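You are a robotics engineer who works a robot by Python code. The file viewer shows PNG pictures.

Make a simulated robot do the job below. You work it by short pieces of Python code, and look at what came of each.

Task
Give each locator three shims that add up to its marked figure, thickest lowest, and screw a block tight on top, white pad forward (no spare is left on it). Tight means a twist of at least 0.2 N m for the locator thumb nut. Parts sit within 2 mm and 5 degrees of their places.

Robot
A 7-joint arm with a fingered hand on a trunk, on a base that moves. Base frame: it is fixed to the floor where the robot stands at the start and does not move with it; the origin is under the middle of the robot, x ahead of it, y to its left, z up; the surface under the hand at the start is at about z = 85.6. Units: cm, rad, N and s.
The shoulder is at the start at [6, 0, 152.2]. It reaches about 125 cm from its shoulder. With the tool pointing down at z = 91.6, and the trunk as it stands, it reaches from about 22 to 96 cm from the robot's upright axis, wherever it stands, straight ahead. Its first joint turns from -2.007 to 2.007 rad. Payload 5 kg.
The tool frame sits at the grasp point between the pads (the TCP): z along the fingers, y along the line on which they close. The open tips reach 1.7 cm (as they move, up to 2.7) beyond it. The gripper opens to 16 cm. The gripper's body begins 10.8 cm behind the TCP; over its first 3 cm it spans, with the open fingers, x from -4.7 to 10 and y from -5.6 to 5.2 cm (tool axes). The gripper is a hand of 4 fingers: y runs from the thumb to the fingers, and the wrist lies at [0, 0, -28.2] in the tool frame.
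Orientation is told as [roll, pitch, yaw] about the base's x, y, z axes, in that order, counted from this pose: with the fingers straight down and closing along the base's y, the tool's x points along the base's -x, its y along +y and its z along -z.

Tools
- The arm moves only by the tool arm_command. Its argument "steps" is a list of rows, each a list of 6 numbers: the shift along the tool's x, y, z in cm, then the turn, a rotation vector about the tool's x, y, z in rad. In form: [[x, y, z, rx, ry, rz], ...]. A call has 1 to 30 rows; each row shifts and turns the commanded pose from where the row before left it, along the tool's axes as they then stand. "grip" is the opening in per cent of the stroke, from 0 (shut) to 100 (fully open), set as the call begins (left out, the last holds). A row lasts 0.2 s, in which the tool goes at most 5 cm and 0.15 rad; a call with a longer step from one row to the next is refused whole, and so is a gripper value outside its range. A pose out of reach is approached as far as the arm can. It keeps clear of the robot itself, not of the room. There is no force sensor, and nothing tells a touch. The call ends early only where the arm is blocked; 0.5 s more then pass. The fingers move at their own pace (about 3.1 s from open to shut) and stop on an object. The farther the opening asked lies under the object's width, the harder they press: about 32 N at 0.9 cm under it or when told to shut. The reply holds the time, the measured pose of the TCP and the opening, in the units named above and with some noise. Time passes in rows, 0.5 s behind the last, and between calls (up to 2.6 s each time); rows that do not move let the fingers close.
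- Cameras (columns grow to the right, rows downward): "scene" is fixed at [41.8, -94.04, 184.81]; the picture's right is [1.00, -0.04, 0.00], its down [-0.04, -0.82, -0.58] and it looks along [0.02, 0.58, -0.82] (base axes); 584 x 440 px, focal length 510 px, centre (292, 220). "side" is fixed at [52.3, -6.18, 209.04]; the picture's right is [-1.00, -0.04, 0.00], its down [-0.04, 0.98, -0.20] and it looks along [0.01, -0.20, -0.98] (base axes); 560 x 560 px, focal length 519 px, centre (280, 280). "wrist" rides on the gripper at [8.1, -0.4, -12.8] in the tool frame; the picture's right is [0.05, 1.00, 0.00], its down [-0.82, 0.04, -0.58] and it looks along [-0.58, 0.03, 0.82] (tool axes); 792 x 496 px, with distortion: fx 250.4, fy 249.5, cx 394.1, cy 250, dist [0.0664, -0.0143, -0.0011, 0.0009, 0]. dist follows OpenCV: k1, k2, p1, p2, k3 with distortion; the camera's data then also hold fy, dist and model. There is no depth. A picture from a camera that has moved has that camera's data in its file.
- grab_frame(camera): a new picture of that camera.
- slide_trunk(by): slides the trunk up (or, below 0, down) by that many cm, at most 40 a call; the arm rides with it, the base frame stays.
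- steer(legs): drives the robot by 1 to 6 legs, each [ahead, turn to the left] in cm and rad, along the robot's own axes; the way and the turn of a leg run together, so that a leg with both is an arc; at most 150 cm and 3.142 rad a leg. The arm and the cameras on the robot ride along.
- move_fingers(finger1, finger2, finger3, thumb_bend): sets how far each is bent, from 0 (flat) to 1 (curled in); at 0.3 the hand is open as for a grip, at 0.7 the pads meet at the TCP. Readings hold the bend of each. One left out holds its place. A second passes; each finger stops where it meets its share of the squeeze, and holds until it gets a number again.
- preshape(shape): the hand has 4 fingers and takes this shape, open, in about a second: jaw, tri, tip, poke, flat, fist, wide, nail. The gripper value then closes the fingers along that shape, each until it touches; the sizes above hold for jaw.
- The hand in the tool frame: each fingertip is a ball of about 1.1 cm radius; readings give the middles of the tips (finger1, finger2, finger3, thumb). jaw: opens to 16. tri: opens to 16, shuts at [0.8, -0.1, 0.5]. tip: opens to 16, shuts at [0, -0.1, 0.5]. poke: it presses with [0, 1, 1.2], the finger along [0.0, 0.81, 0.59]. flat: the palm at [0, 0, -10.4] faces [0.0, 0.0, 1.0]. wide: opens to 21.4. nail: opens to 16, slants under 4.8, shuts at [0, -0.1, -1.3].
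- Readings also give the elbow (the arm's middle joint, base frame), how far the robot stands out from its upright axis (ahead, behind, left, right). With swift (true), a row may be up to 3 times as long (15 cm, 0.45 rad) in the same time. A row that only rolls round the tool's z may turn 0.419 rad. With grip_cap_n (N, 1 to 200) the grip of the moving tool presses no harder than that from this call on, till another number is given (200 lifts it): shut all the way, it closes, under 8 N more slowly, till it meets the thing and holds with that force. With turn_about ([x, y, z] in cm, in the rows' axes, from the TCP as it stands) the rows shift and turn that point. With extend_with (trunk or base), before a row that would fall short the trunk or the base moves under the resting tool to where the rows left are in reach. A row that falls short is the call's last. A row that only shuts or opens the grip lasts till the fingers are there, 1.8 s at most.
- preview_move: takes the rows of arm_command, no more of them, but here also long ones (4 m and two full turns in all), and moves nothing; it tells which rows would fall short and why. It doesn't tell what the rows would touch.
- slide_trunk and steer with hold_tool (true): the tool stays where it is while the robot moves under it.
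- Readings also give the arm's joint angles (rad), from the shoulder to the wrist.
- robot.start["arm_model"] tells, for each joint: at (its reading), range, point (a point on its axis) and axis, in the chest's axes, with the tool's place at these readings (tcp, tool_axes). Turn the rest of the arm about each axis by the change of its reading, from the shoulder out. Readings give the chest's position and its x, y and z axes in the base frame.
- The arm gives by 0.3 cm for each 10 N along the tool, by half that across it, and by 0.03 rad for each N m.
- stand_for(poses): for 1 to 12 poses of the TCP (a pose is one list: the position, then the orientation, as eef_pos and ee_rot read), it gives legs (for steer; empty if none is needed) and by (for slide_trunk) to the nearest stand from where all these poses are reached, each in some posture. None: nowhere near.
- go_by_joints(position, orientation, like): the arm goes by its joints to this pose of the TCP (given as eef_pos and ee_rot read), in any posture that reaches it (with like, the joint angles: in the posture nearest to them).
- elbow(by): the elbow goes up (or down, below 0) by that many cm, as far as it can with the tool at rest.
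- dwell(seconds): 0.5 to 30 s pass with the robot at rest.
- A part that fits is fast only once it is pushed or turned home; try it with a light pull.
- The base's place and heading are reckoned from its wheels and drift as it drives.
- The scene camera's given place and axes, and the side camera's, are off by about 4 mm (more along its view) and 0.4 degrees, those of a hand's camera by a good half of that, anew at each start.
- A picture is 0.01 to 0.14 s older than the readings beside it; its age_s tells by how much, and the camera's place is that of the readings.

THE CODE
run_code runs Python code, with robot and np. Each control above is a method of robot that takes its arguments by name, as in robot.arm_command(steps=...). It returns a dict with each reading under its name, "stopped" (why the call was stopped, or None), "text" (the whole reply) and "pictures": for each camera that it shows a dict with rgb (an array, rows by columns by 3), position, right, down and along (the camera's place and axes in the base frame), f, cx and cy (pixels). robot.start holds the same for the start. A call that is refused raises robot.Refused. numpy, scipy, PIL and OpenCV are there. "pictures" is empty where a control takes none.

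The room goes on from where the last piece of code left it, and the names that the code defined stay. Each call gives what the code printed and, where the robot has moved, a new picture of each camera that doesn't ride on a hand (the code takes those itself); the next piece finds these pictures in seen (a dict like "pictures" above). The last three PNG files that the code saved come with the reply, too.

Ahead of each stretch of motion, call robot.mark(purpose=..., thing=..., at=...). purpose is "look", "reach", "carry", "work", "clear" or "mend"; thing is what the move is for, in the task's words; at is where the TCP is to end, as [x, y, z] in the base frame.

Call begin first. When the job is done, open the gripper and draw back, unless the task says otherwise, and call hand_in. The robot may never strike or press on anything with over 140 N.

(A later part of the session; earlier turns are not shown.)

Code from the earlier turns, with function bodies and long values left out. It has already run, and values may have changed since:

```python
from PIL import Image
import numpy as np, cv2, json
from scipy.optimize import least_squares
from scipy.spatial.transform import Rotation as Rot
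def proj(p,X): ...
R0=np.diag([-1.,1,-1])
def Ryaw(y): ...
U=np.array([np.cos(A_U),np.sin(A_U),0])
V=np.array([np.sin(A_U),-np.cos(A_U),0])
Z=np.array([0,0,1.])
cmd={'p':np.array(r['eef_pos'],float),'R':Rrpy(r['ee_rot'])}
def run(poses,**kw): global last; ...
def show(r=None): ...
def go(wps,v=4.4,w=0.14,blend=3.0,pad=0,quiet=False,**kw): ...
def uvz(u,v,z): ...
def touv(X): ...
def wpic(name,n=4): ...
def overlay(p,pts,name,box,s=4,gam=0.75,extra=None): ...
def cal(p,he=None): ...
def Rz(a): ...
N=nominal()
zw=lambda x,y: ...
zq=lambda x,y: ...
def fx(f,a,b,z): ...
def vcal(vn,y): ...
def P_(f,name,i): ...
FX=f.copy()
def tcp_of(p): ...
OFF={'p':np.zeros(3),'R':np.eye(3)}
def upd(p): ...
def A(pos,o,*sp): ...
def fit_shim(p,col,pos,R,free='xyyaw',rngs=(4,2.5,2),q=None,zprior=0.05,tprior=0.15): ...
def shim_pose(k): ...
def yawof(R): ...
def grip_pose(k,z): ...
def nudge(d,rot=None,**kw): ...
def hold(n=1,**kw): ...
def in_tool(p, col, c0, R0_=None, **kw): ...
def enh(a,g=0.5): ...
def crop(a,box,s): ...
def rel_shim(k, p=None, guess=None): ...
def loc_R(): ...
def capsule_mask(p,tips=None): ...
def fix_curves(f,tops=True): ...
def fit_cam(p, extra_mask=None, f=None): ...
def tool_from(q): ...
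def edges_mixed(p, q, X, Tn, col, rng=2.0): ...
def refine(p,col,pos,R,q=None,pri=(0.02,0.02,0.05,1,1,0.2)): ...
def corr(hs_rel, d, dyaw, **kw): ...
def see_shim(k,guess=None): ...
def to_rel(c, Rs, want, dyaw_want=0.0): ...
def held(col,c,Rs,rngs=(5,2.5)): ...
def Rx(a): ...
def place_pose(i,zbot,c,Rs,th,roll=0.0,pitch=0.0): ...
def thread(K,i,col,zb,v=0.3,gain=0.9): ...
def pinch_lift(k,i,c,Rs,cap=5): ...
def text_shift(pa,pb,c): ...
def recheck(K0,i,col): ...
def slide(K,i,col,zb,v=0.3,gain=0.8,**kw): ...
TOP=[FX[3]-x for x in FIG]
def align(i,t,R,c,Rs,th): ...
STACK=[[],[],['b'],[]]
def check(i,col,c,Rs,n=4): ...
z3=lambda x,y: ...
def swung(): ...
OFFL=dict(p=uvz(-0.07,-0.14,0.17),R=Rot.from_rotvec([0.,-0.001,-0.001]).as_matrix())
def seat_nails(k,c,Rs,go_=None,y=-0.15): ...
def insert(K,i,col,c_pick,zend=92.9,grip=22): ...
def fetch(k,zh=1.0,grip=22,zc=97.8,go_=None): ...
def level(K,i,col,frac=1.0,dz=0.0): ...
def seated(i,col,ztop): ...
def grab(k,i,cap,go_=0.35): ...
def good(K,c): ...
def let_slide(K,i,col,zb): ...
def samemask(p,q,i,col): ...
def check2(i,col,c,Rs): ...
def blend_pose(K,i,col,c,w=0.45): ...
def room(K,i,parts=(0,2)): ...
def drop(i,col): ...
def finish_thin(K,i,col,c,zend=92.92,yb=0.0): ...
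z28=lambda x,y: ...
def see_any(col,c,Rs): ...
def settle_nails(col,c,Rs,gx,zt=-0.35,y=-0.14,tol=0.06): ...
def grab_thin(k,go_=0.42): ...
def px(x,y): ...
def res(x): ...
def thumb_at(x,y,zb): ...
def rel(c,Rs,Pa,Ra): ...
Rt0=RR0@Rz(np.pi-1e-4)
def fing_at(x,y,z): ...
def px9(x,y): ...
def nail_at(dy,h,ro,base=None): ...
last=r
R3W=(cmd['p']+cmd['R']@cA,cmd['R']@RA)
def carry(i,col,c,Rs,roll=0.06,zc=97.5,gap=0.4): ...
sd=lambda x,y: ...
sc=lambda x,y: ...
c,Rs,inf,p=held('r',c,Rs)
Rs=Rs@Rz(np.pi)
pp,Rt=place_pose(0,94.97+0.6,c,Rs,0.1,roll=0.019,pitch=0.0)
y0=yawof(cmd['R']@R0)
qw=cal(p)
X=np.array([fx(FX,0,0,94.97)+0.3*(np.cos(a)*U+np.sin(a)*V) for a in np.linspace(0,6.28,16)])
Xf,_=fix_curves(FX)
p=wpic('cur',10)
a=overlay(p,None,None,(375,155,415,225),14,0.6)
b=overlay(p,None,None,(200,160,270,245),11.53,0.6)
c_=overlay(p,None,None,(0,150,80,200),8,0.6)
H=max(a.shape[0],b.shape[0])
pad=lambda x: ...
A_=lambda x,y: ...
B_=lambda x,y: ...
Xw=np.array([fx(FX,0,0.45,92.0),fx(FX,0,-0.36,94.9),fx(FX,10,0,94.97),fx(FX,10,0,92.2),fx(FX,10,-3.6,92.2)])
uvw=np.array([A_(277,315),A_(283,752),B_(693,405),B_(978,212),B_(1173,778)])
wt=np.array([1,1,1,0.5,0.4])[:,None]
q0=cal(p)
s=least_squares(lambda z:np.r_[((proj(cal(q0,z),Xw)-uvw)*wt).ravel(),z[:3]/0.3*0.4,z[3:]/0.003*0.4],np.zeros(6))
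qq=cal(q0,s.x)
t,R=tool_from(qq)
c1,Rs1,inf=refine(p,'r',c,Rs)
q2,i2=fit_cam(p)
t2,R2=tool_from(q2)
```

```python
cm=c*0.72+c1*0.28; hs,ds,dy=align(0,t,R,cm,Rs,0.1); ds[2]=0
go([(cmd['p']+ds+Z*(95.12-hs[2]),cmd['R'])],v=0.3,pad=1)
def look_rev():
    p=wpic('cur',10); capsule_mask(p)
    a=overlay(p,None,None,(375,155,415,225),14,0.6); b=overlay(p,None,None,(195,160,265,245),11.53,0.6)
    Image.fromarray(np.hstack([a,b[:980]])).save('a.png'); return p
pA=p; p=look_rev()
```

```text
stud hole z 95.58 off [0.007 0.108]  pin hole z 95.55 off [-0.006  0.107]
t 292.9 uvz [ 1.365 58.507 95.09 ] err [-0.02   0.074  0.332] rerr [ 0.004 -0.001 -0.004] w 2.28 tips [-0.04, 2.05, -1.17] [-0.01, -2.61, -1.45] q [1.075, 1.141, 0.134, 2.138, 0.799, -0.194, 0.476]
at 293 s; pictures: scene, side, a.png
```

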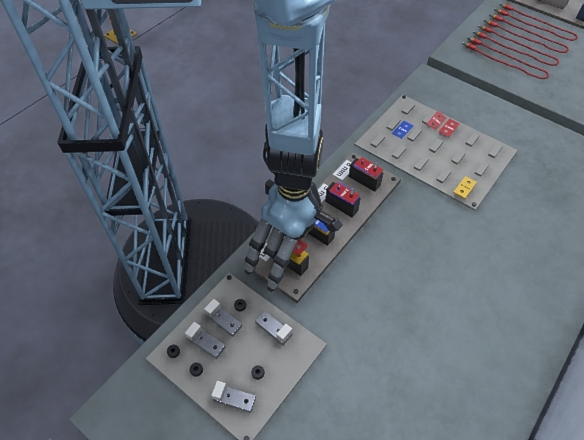

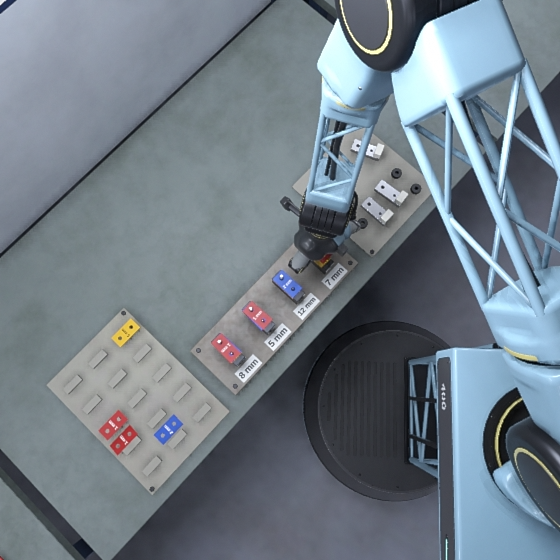

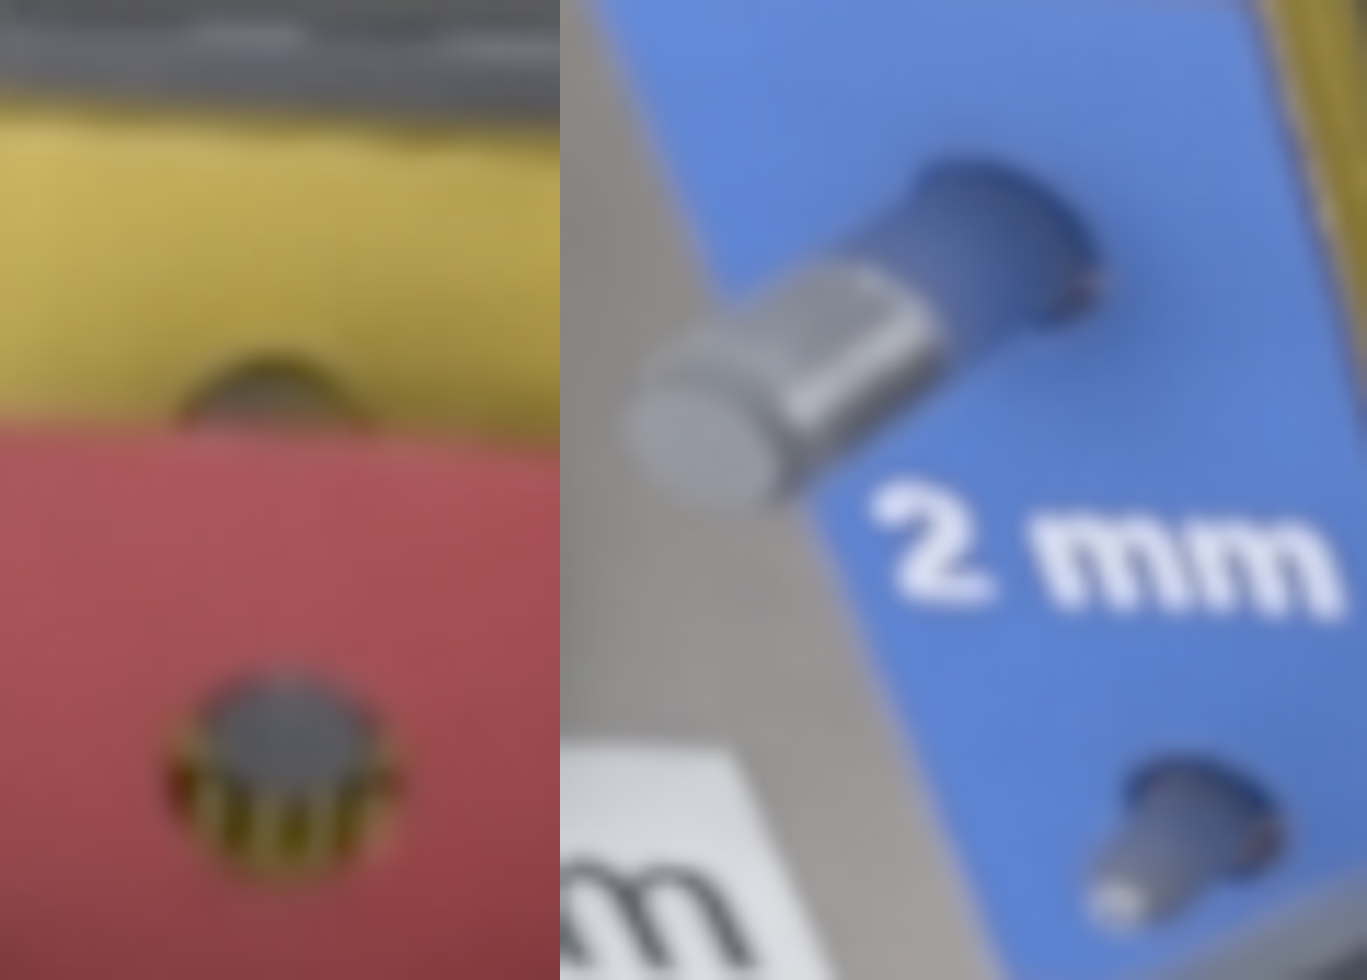

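```python
B_=lambda x,y:np.array([195+(x-560)/11.53,160+y/11.53])
def fit_rev(p,uvw,cm,Rs):
    q0=cal(p)
    s=least_squares(lambda z:np.r_[((proj(cal(q0,z),Xw)-uvw)*wt).ravel(),z[:3]/0.3*0.4,z[3:]/0.003*0.4],np.zeros(6)); print(s.fun[:10].round(2))
    t,R=tool_from(cal(q0,s.x)); print('off',touv(t-cmd['p'])); return (t,R)+tuple(align(0,t,R,cm,Rs,0.1))
t,R,hs,ds,dy=fit_rev(p,np.array([A_(275,352),A_(287,798),B_(703,443),B_(1005,243),B_(1203,815)]),cm,Rs)
print((proj(cal(N),cm+Rs@np.array([1.8,0,0]))[0]-[375,155])*14)
```

```text
[ 0.28  0.   -0.27  0.01 -0.03  0.24  0.06 -0.4   0.08 -0.22]
off [ 0.023 -0.194  0.334]
stud hole z 95.21 off [0.007 0.071]  pin hole z 95.19 off [-0.003  0.071]
[290.903 780.302]
at 293 s; pictures: none, as the robot has not moved
```

```python
ds=U*0.005+V*0.08; p1=cmd['p']+ds
run([(p1,cmd['R'])]+[(p1-Z*d,cmd['R']) for d in(0.2,0.45,0.75,1.05,1.05)]); show()
pB=p; p=look_rev(); capsule_mask(p); c2,Rs2,inf=refine(p,'r',cm,Rs); print(c2,Rot.from_matrix(Rs2@Rs.T).as_rotvec(),inf['n'],inf['res'])
overlay(p,inf['uv'],'b.png',(320,130,480,290),6,0.6)
```

```text
t 294.4 uvz [ 1.387 58.672 94.07 ] err [0.055 0.032 0.362] rerr [ 0.004 -0.001 -0.004] w 2.28 tips [-0.04, 2.05, -1.17] [-0.01, -2.61, -1.45] q [1.082, 1.164, 0.14, 2.124, 0.791, -0.202, 0.476]
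[-0.179 -0.158 -0.191] [-0.028 -0.001  0.005] 56 0.1376190020233434
at 294 s; pictures: scene, side, a.png, b.png
```

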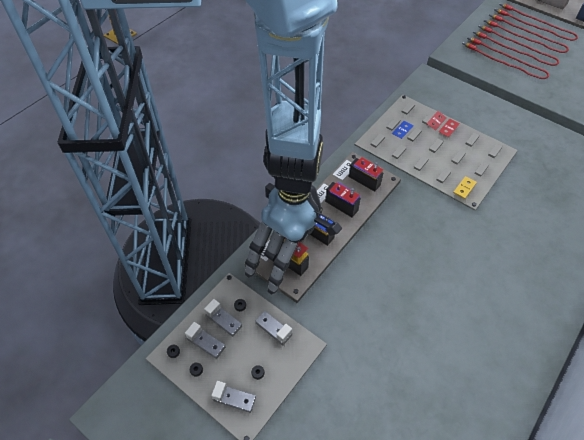

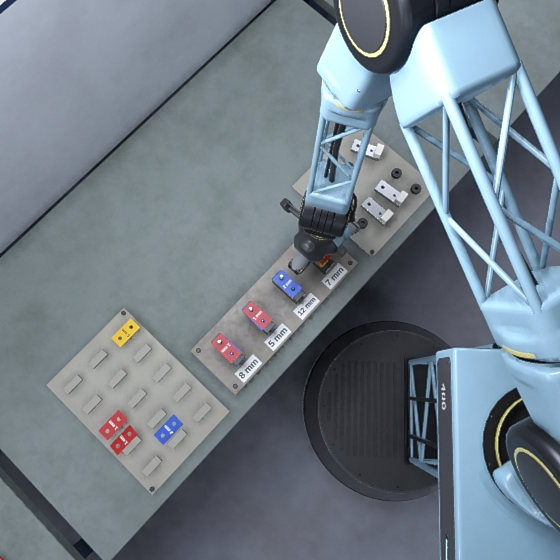

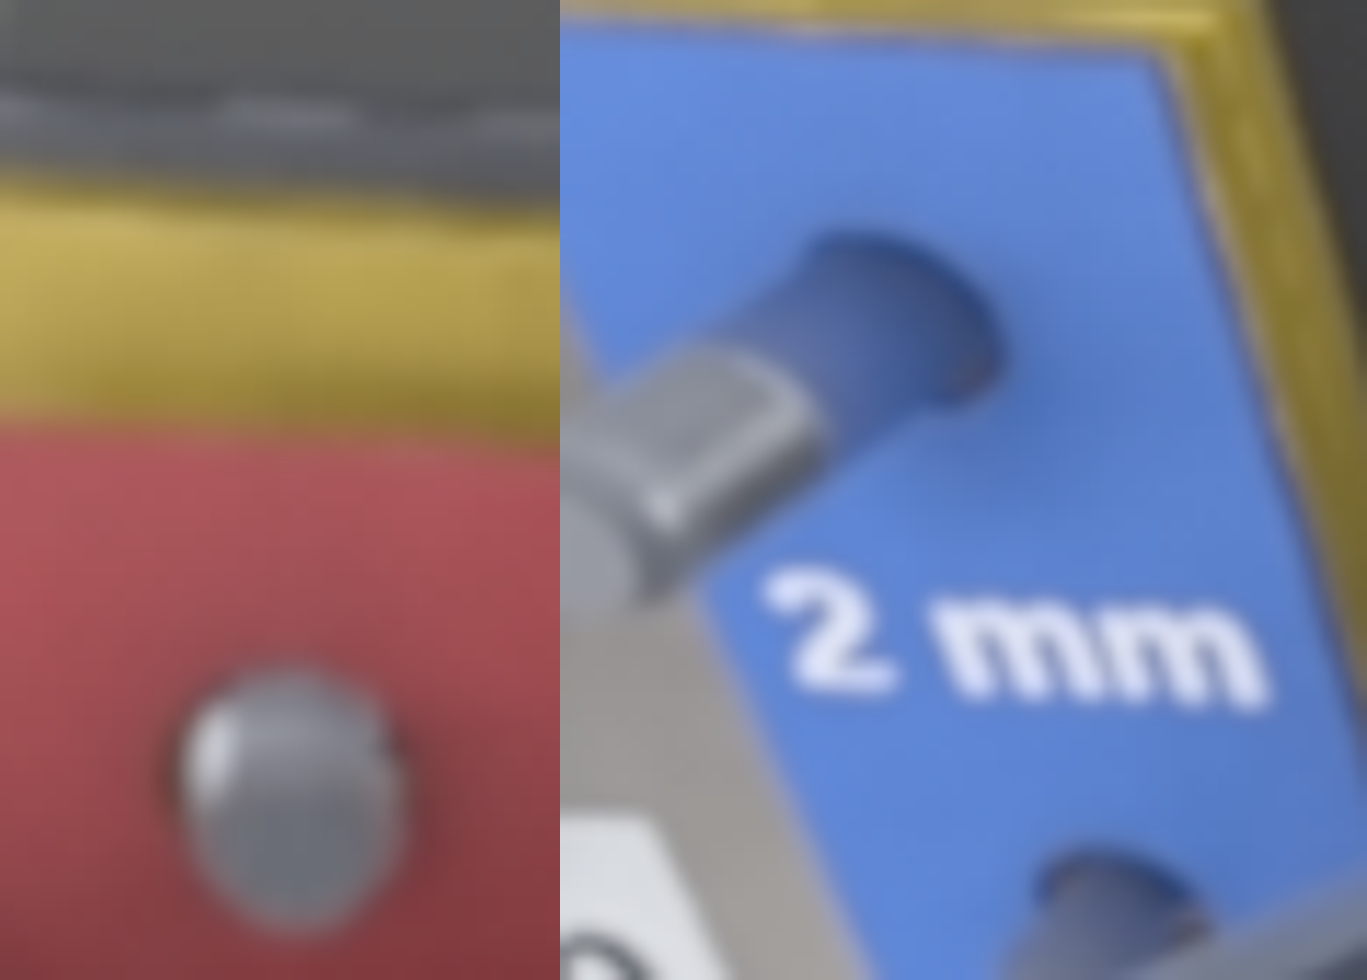

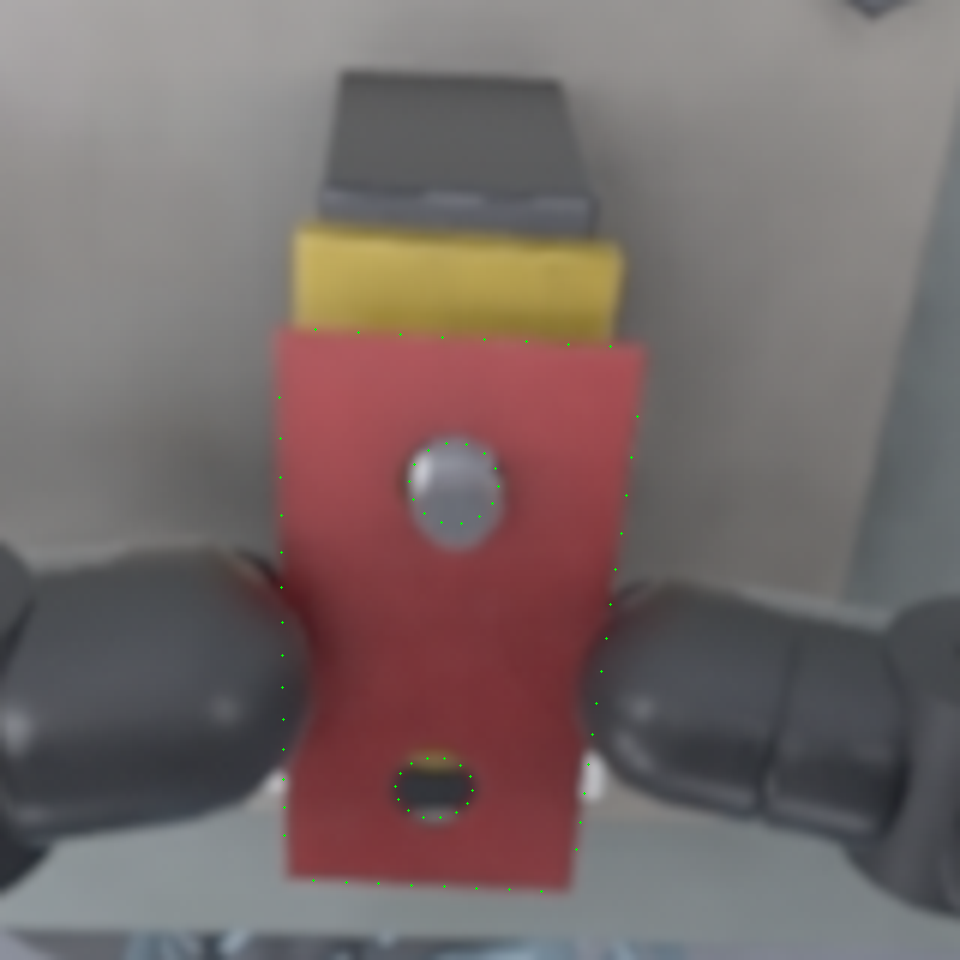

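```python
p1=cmd['p']-U*0.02+V*0.045
run([(p1-Z*d,cmd['R']) for d in(0.2,0.55,0.9,1.2,1.45,1.45)]); show()
p=wpic('cur',8); capsule_mask(p); c2,Rs2,inf=refine(p,'r',cm,Rs); print(c2,Rot.from_matrix(Rs2@Rs.T).as_rotvec(),inf['n'],inf['res'])
overlay(p,inf['uv'],'b.png',(320,130,480,290),6,0.6)
```

```text
t 295.7 uvz [ 1.345 58.576 92.42 ] err [-0.066  0.106  0.162] rerr [ 0.006  0.001 -0.004] w 2.28 tips [-0.04, 2.05, -1.17] [-0.01, -2.61, -1.45] q [1.089, 1.197, 0.145, 2.1, 0.782, -0.216, 0.478]
[-0.175 -0.183 -0.231] [-0.059 -0.016  0.007] 54 0.1284072291650253
at 296 s; pictures: scene, side, b.png
```

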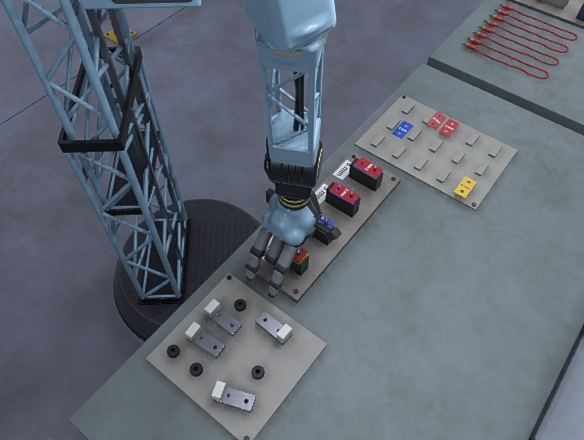

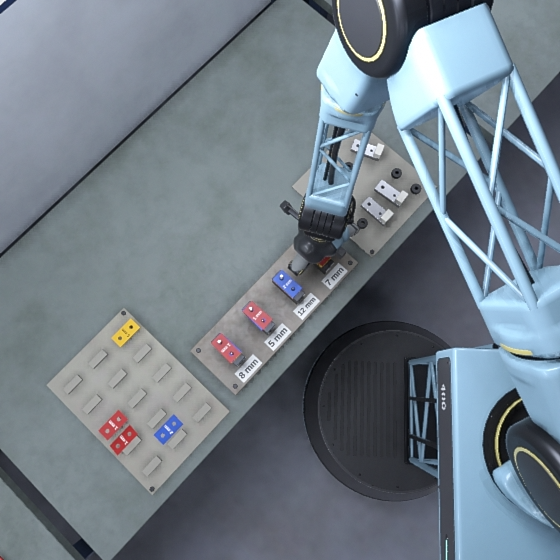

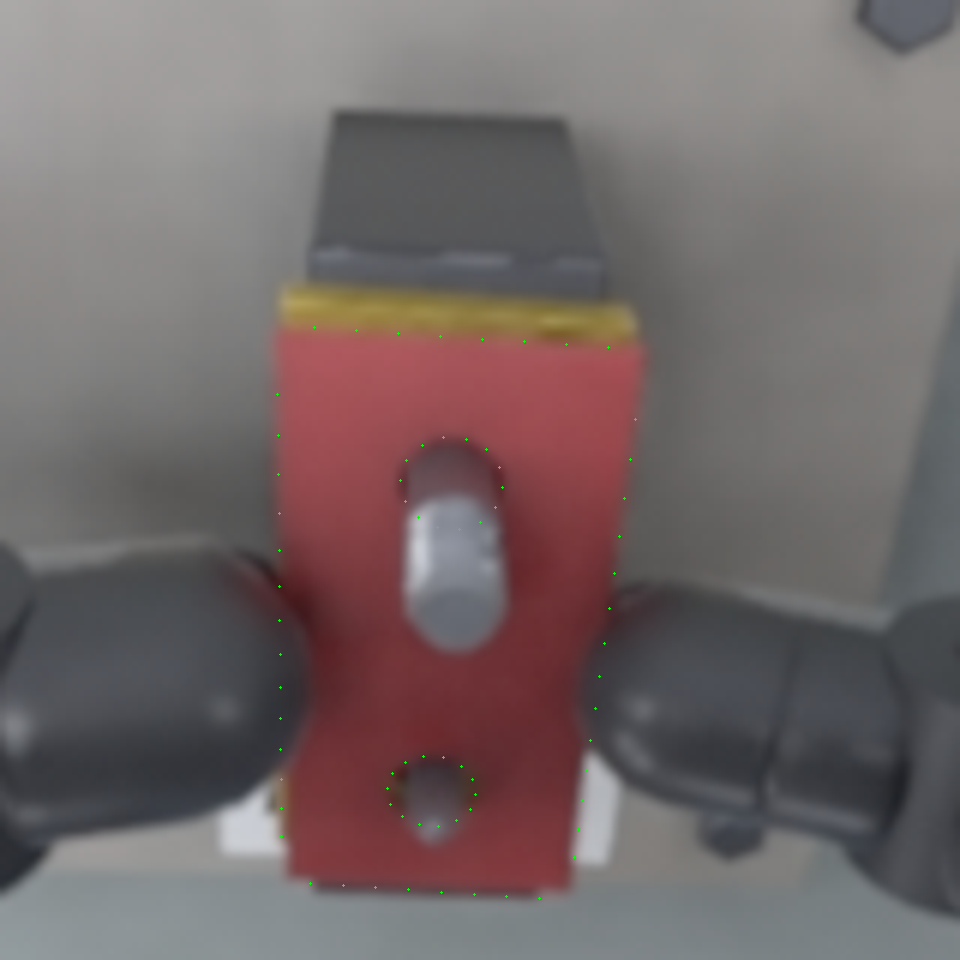

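```python
robot.mark(purpose='clear',thing='1 mm shim',at=[*fx(FX,0,-1.7,97.8).round(1)])
hold(1,grip=22,grip_cap_n=200)
p=wpic('cur',8); capsule_mask(p); c2,Rs2,inf=fit_shim(p,'r',cm+[0,0,0.6],Rs,free='all',q=cal(N),zprior=1,rngs=(6,3)); c2,Rs2,inf=refine(p,'r',c2,Rs2)
print(c2,np.degrees(Rot.from_matrix(loc_R().T@cmd['R']@Rs2).as_rotvec()),inf['n'],inf['res'])
overlay(p,inf['uv'],'b.png',(320,130,480,290),6,0.6); pLOC0rev=p
```

```text
t 297.2 uvz [ 1.324 58.582 92.45 ] err [-0.076  0.086  0.192] rerr [ 0.004 -0.001 -0.004] w 3.48 tips [-0.07, 2.86, -1.26] [-0.01, -2.96, -1.38] q [1.089, 1.197, 0.145, 2.101, 0.782, -0.216, 0.478]
[ 0.025 -0.22   0.121] [-1.938 -0.358 -0.36 ] 57 0.1837511507318777
at 297 s; pictures: scene, side, b.png
```

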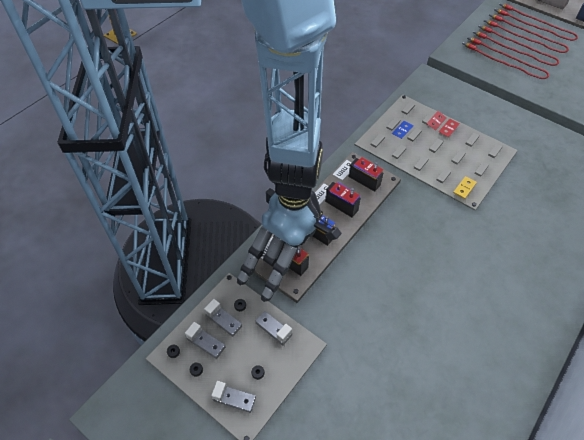

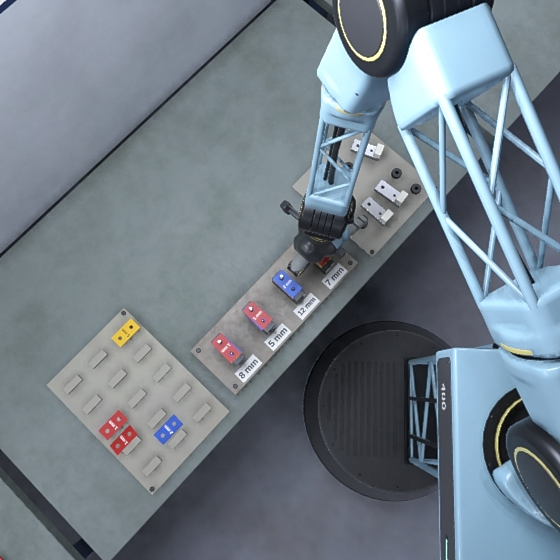

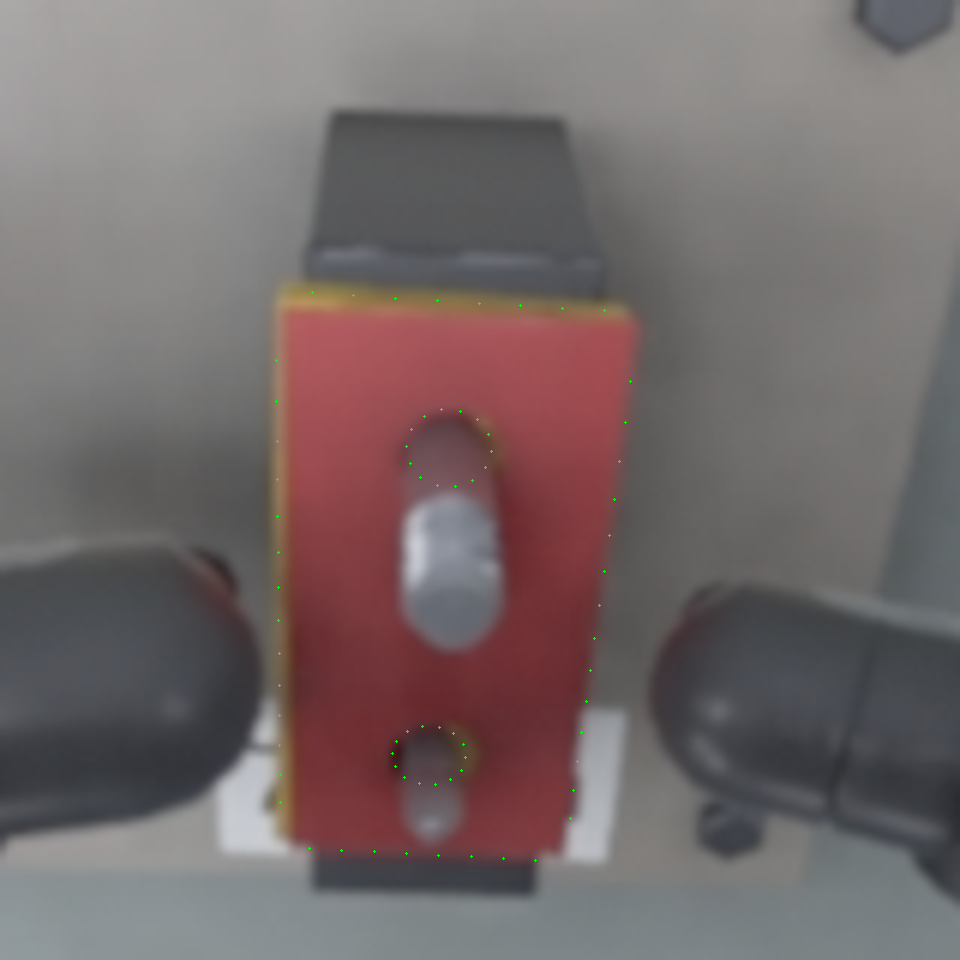

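```python
STACK[0].append('r'); TOP[0]+=0.1
g=R3W[0]-Rt0[:,0]*0.1+Z*0.8; s=touv(cmd['p'])
robot.mark(purpose='reach',thing='1 mm shim',at=[*(g-Z*1.2).round(1)])
go([(uvz(s[0],s[1],97.9),cmd['R'],2.0),(uvz(41,63.5,97.6),Ryaw(-2.275-0.4)),(g+Z*3.5-U*0.5,Rt0),(g,Rt0,1.4)],blend=2.0,pad=1)
c,Rs,inf,p=see_any('r',[0.1,0,0.8],R0); overlay(p,inf['uv'],'a.png',(240,100,560,340),3,0.6)
```

```text
t 301.6 uvz [61.71  66.122 87.25 ] err [ 0.114 -0.106  0.286] rerr [ 0.001  0.003 -0.006] w 3.49 tips [-0.07, 2.86, -1.26] [-0.01, -2.96, -1.38] q [-0.222, 1.419, -0.246, 1.349, 0.588, 0.449, 0.351]
in tool [ 0.14  -0.248  0.746] [0.007 0.01  0.003] 67 0.07 r 0.438 bias 0.04
at 302 s; pictures: scene, side, a.png
```

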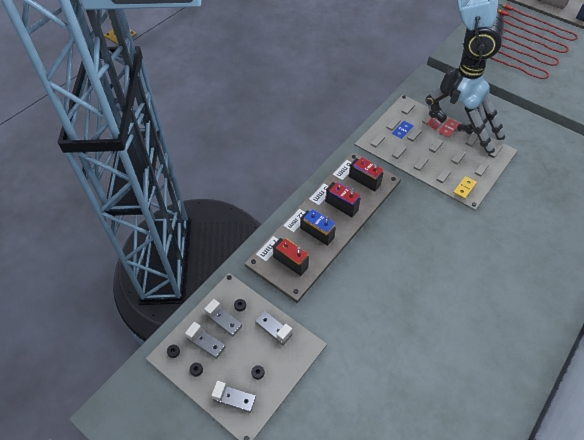

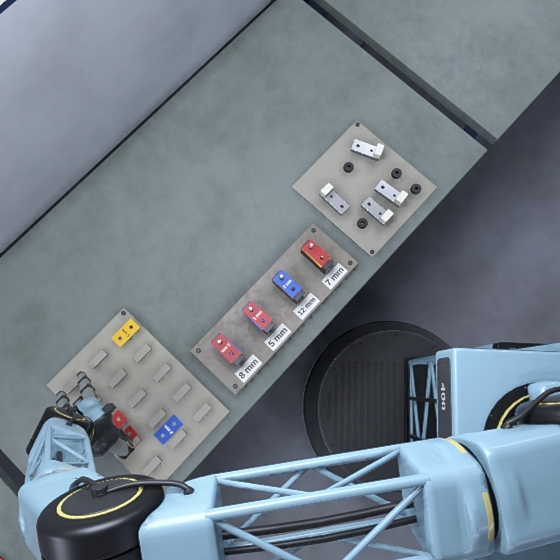

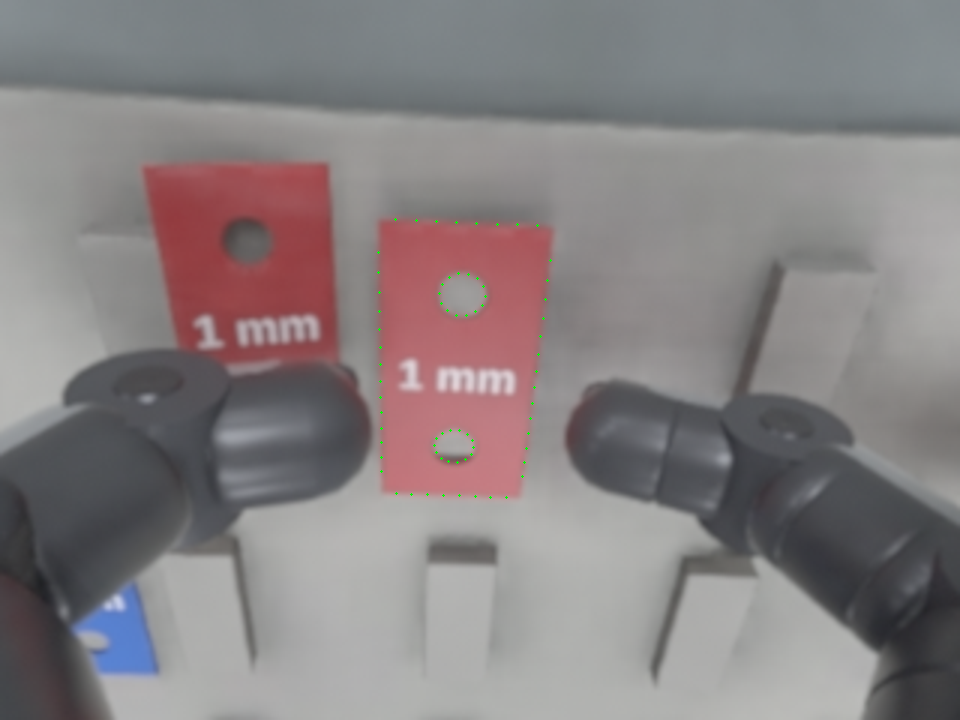

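```python
pp,RR=to_rel(c,Rs,[0.1,-0.12,-0.43]); print(pp[2]); go([(pp,RR,0.5)],pad=1)
c,Rs,inf,p=see_any('r',[0.1,-0.14,-0.40],R0)
print(p['tips'],tcp_of(p)[0]-cmd['p']); overlay(p,inf['uv'],'a.png',(260,120,540,320),4,0.6)
```

```text
85.7887147712785
t 302.7 uvz [61.798 66.008 86.   ] err [ 0.157 -0.078  0.211] rerr [ 0.     0.001 -0.002] w 3.49 tips [-0.07, 2.86, -1.26] [-0.01, -2.96, -1.38] q [-0.22, 1.442, -0.243, 1.332, 0.59, 0.443, 0.354]
in tool [ 0.07  -0.089 -0.437] [0.    0.004 0.002] 68 0.08 r 0.44 bias 0.04
[[ 2.95 12.49 -1.53]
 [-0.07  2.86 -1.26]
 [-3.   12.28 -1.31]
 [-0.01 -2.96 -1.38]] [ 0.079 -0.098  0.186]
at 303 s; pictures: scene, side, a.png
```

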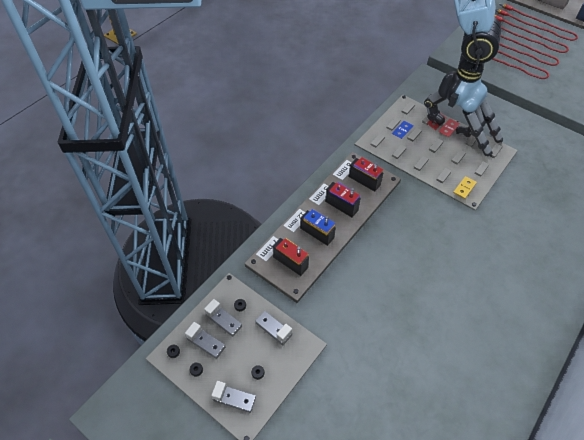

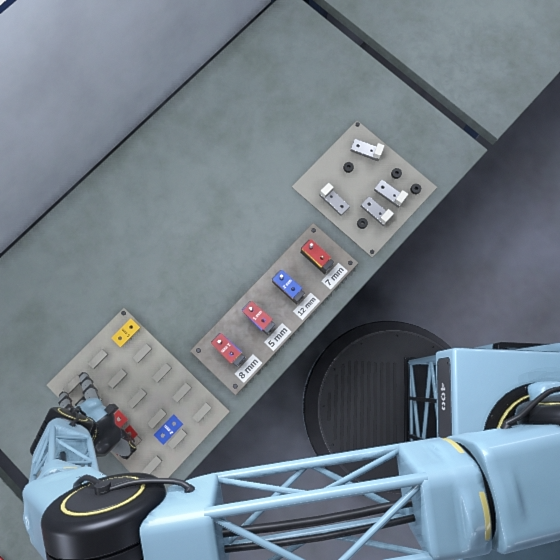

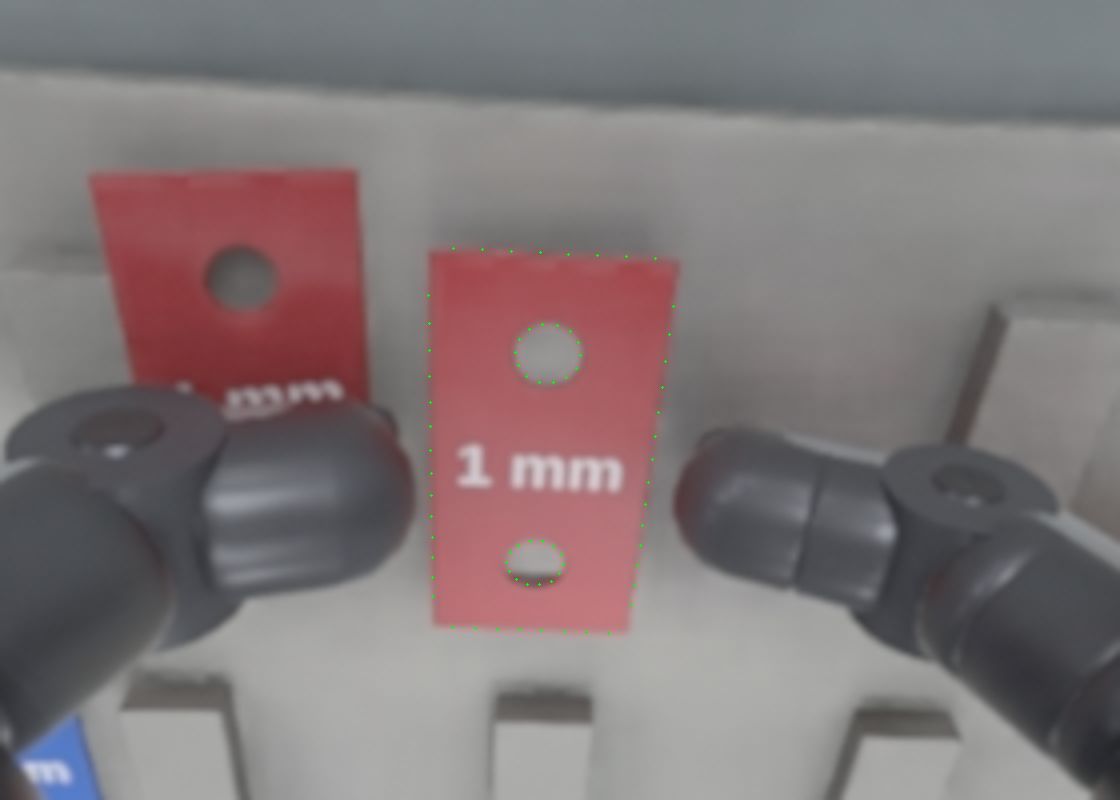

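```python
hold(6,grip=12.6,grip_cap_n=5); c,Rs,inf,p=held('r',c,Rs); print(last['fingertips'])
overlay(p,inf['uv'],'a.png',(300,150,480,290),6,0.6)
```

```text
t 305.0 uvz [61.649 66.003 86.22 ] err [ 0.057 -0.188  0.431] rerr [ 0.     0.001 -0.002] w 1.92 tips [0.03, 1.91, -1.19] [-0.04, -2.34, -1.42] q [-0.22, 1.44, -0.243, 1.333, 0.59, 0.443, 0.353]
held [ 0.047 -0.208 -0.315] [-0.015 -0.001 -0.   ] 56 0.09
[[3.02, 11.39, -0.63], [0.03, 1.91, -1.19], [-3.05, 11.65, -0.88], [-0.04, -2.34, -1.42]]
at 305 s; pictures: scene, side, a.png
```

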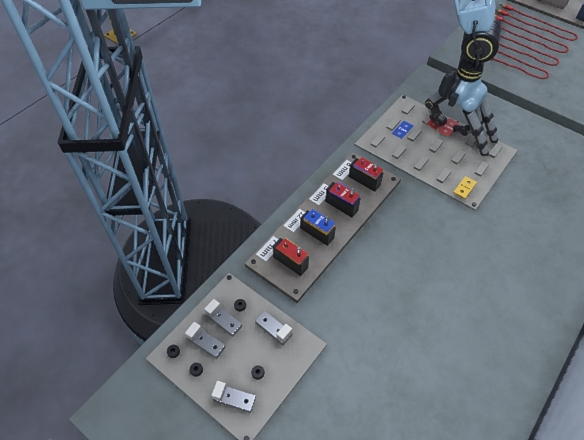

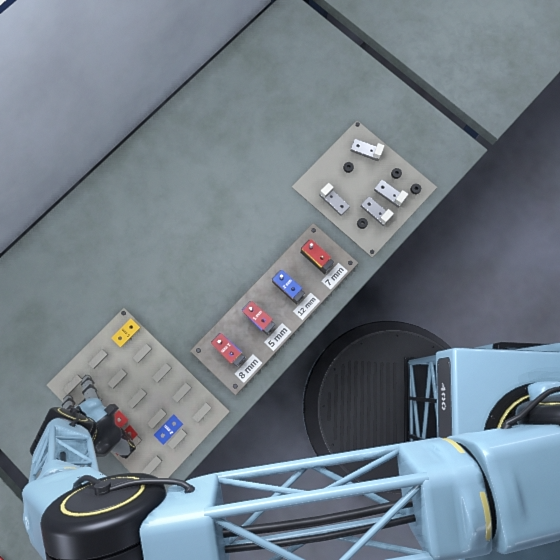

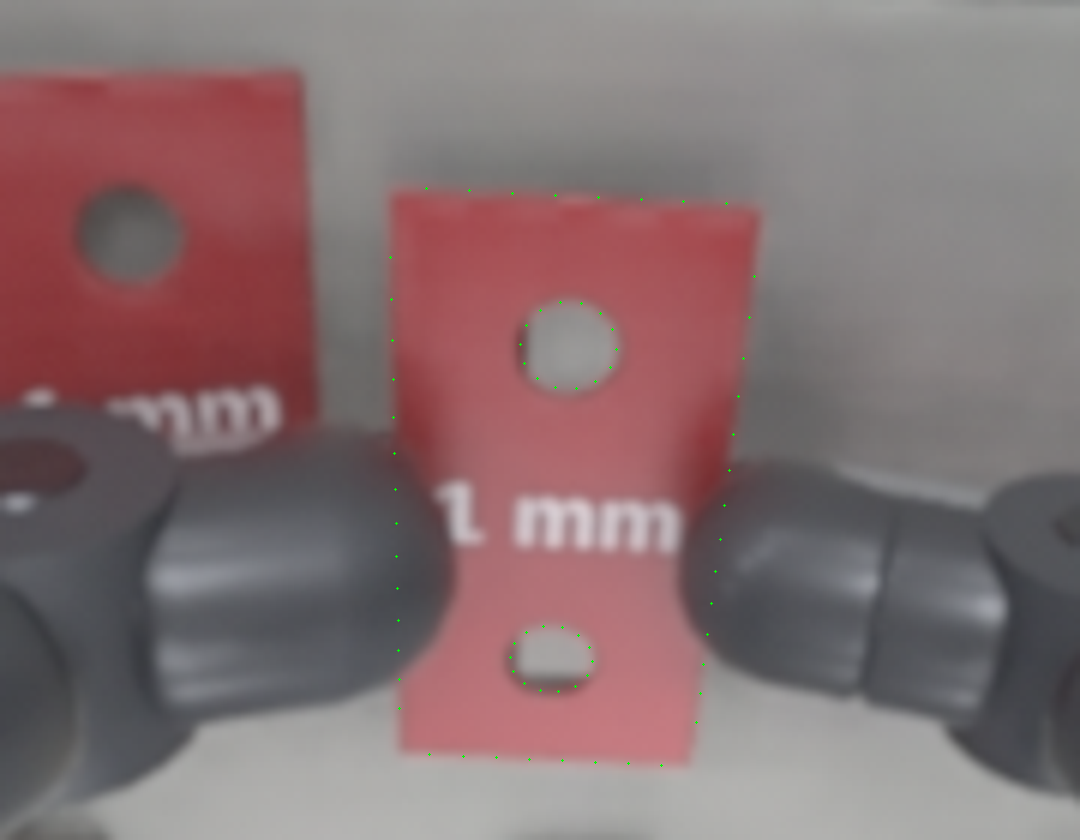

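```python
robot.mark(purpose='carry',thing='1 mm shim',at=[*fx(FX,0,-1.8,92.6).round(1)])
nudge(Z*1.2,v=0.4); c,Rs,inf,p=held('r',c,Rs); print(last['fingertips']); pHeld=p
overlay(p,inf['uv'],'a.png',(300,150,480,290),6,0.6)
```

```text
t 306.5 uvz [61.824 65.946 87.35 ] err [ 0.127 -0.018  0.361] rerr [ 0.     0.001 -0.002] w 1.89 tips [0.03, 1.91, -1.19] [-0.04, -2.34, -1.42] q [-0.227, 1.419, -0.251, 1.354, 0.606, 0.447, 0.339]
held [-0.01  -0.2   -0.236] [-0.018 -0.002 -0.005] 56 0.14
[[3.06, 12.16, -1.26], [0.03, 1.91, -1.19], [-3.0, 12.08, -1.14], [-0.04, -2.34, -1.42]]
at 307 s; pictures: scene, side, a.png
```

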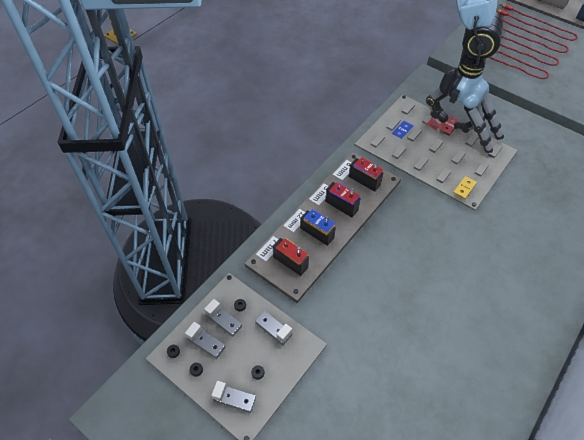

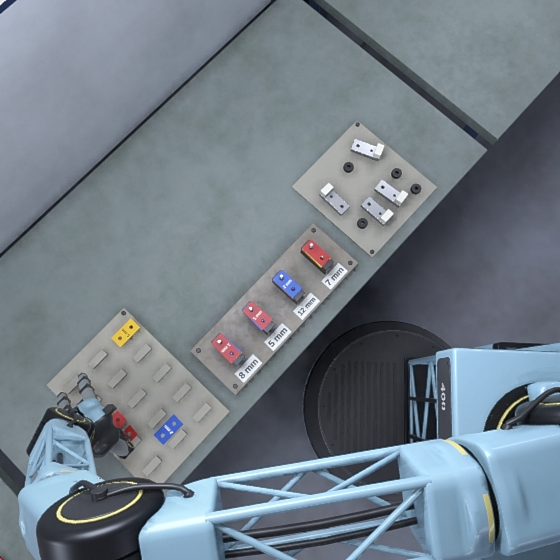

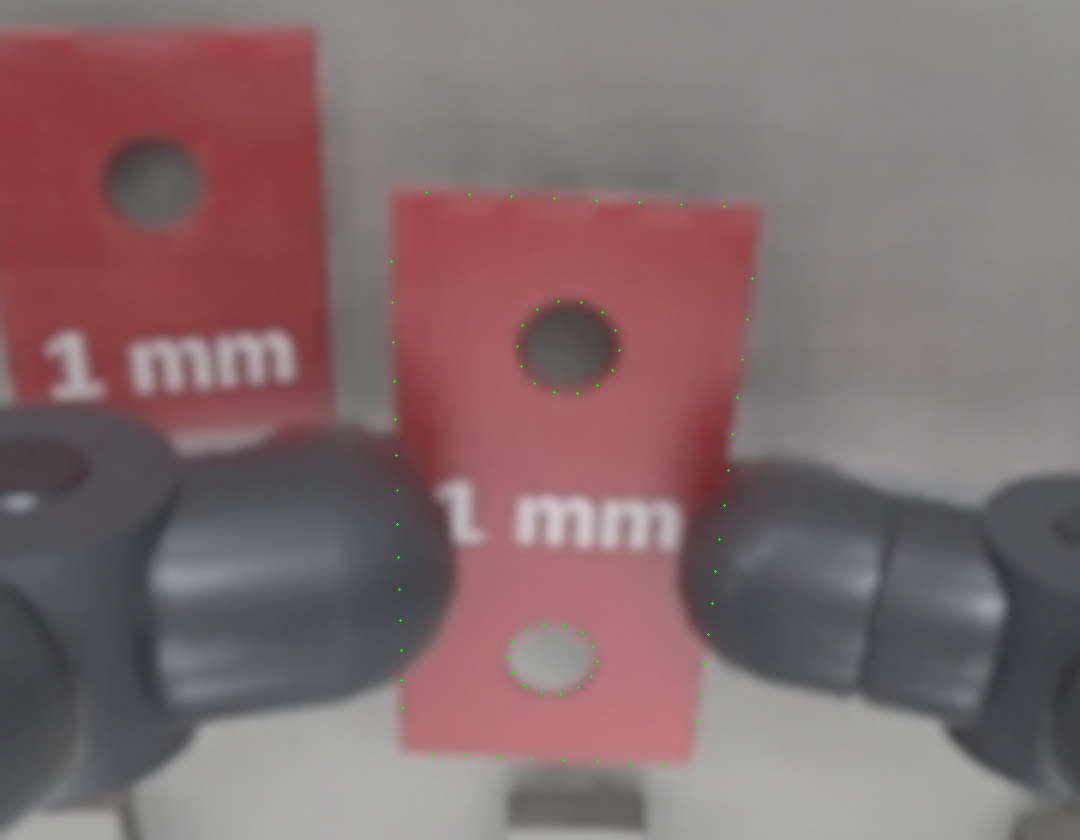

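```python
c=np.array([0.03,-0.205,-0.29]); Rs=Rot.from_rotvec([-0.015,0,-0.003]).as_matrix()@R0@Rz(np.pi)
OFFR=dict(p=U*0.03-V*0.18+Z*0.29,R=OFFL['R']); OFF.update(OFFR)
pp,Rt=place_pose(0,94.97+0.4,c,Rs,0.1,roll=0.0); print(yawof(Rt@R0),Rot.from_matrix(loc_R().T@Rt@Rs).as_rotvec())
s=touv(cmd['p']); y0=yawof(cmd['R']@R0)
go([A(uvz(s[0]-1,s[1],90),y0,1.5),A(uvz(42,66,97.2),y0-0.35),A(np.r_[pp[:2],97.3]+U*1.0+V*0.3,Rt),A(pp,Rt,0.8)],v=2.6,w=0.1,blend=4,pad=1)
p=look_rev(); capsule_mask(p); print(text_shift(pHeld,p,c)); overlay(p,None,'b.png',(320,130,480,290),6,0.6)
```

```text
2.429356430521078 [-0.015  0.     0.   ]
t 312.9 uvz [ 1.377 58.444 95.01 ] err [0.085 0.078 0.12 ] rerr [ 0.003 -0.002 -0.008] w 2.05 tips [0.01, 1.91, -1.19] [-0.04, -2.34, -1.42] q [1.114, 1.143, 0.157, 2.14, 0.813, -0.192, 0.44]
(array([ 0.875, -0.125]), 0.9266202449798584)
at 313 s; pictures: scene, side, a.png, b.png
```

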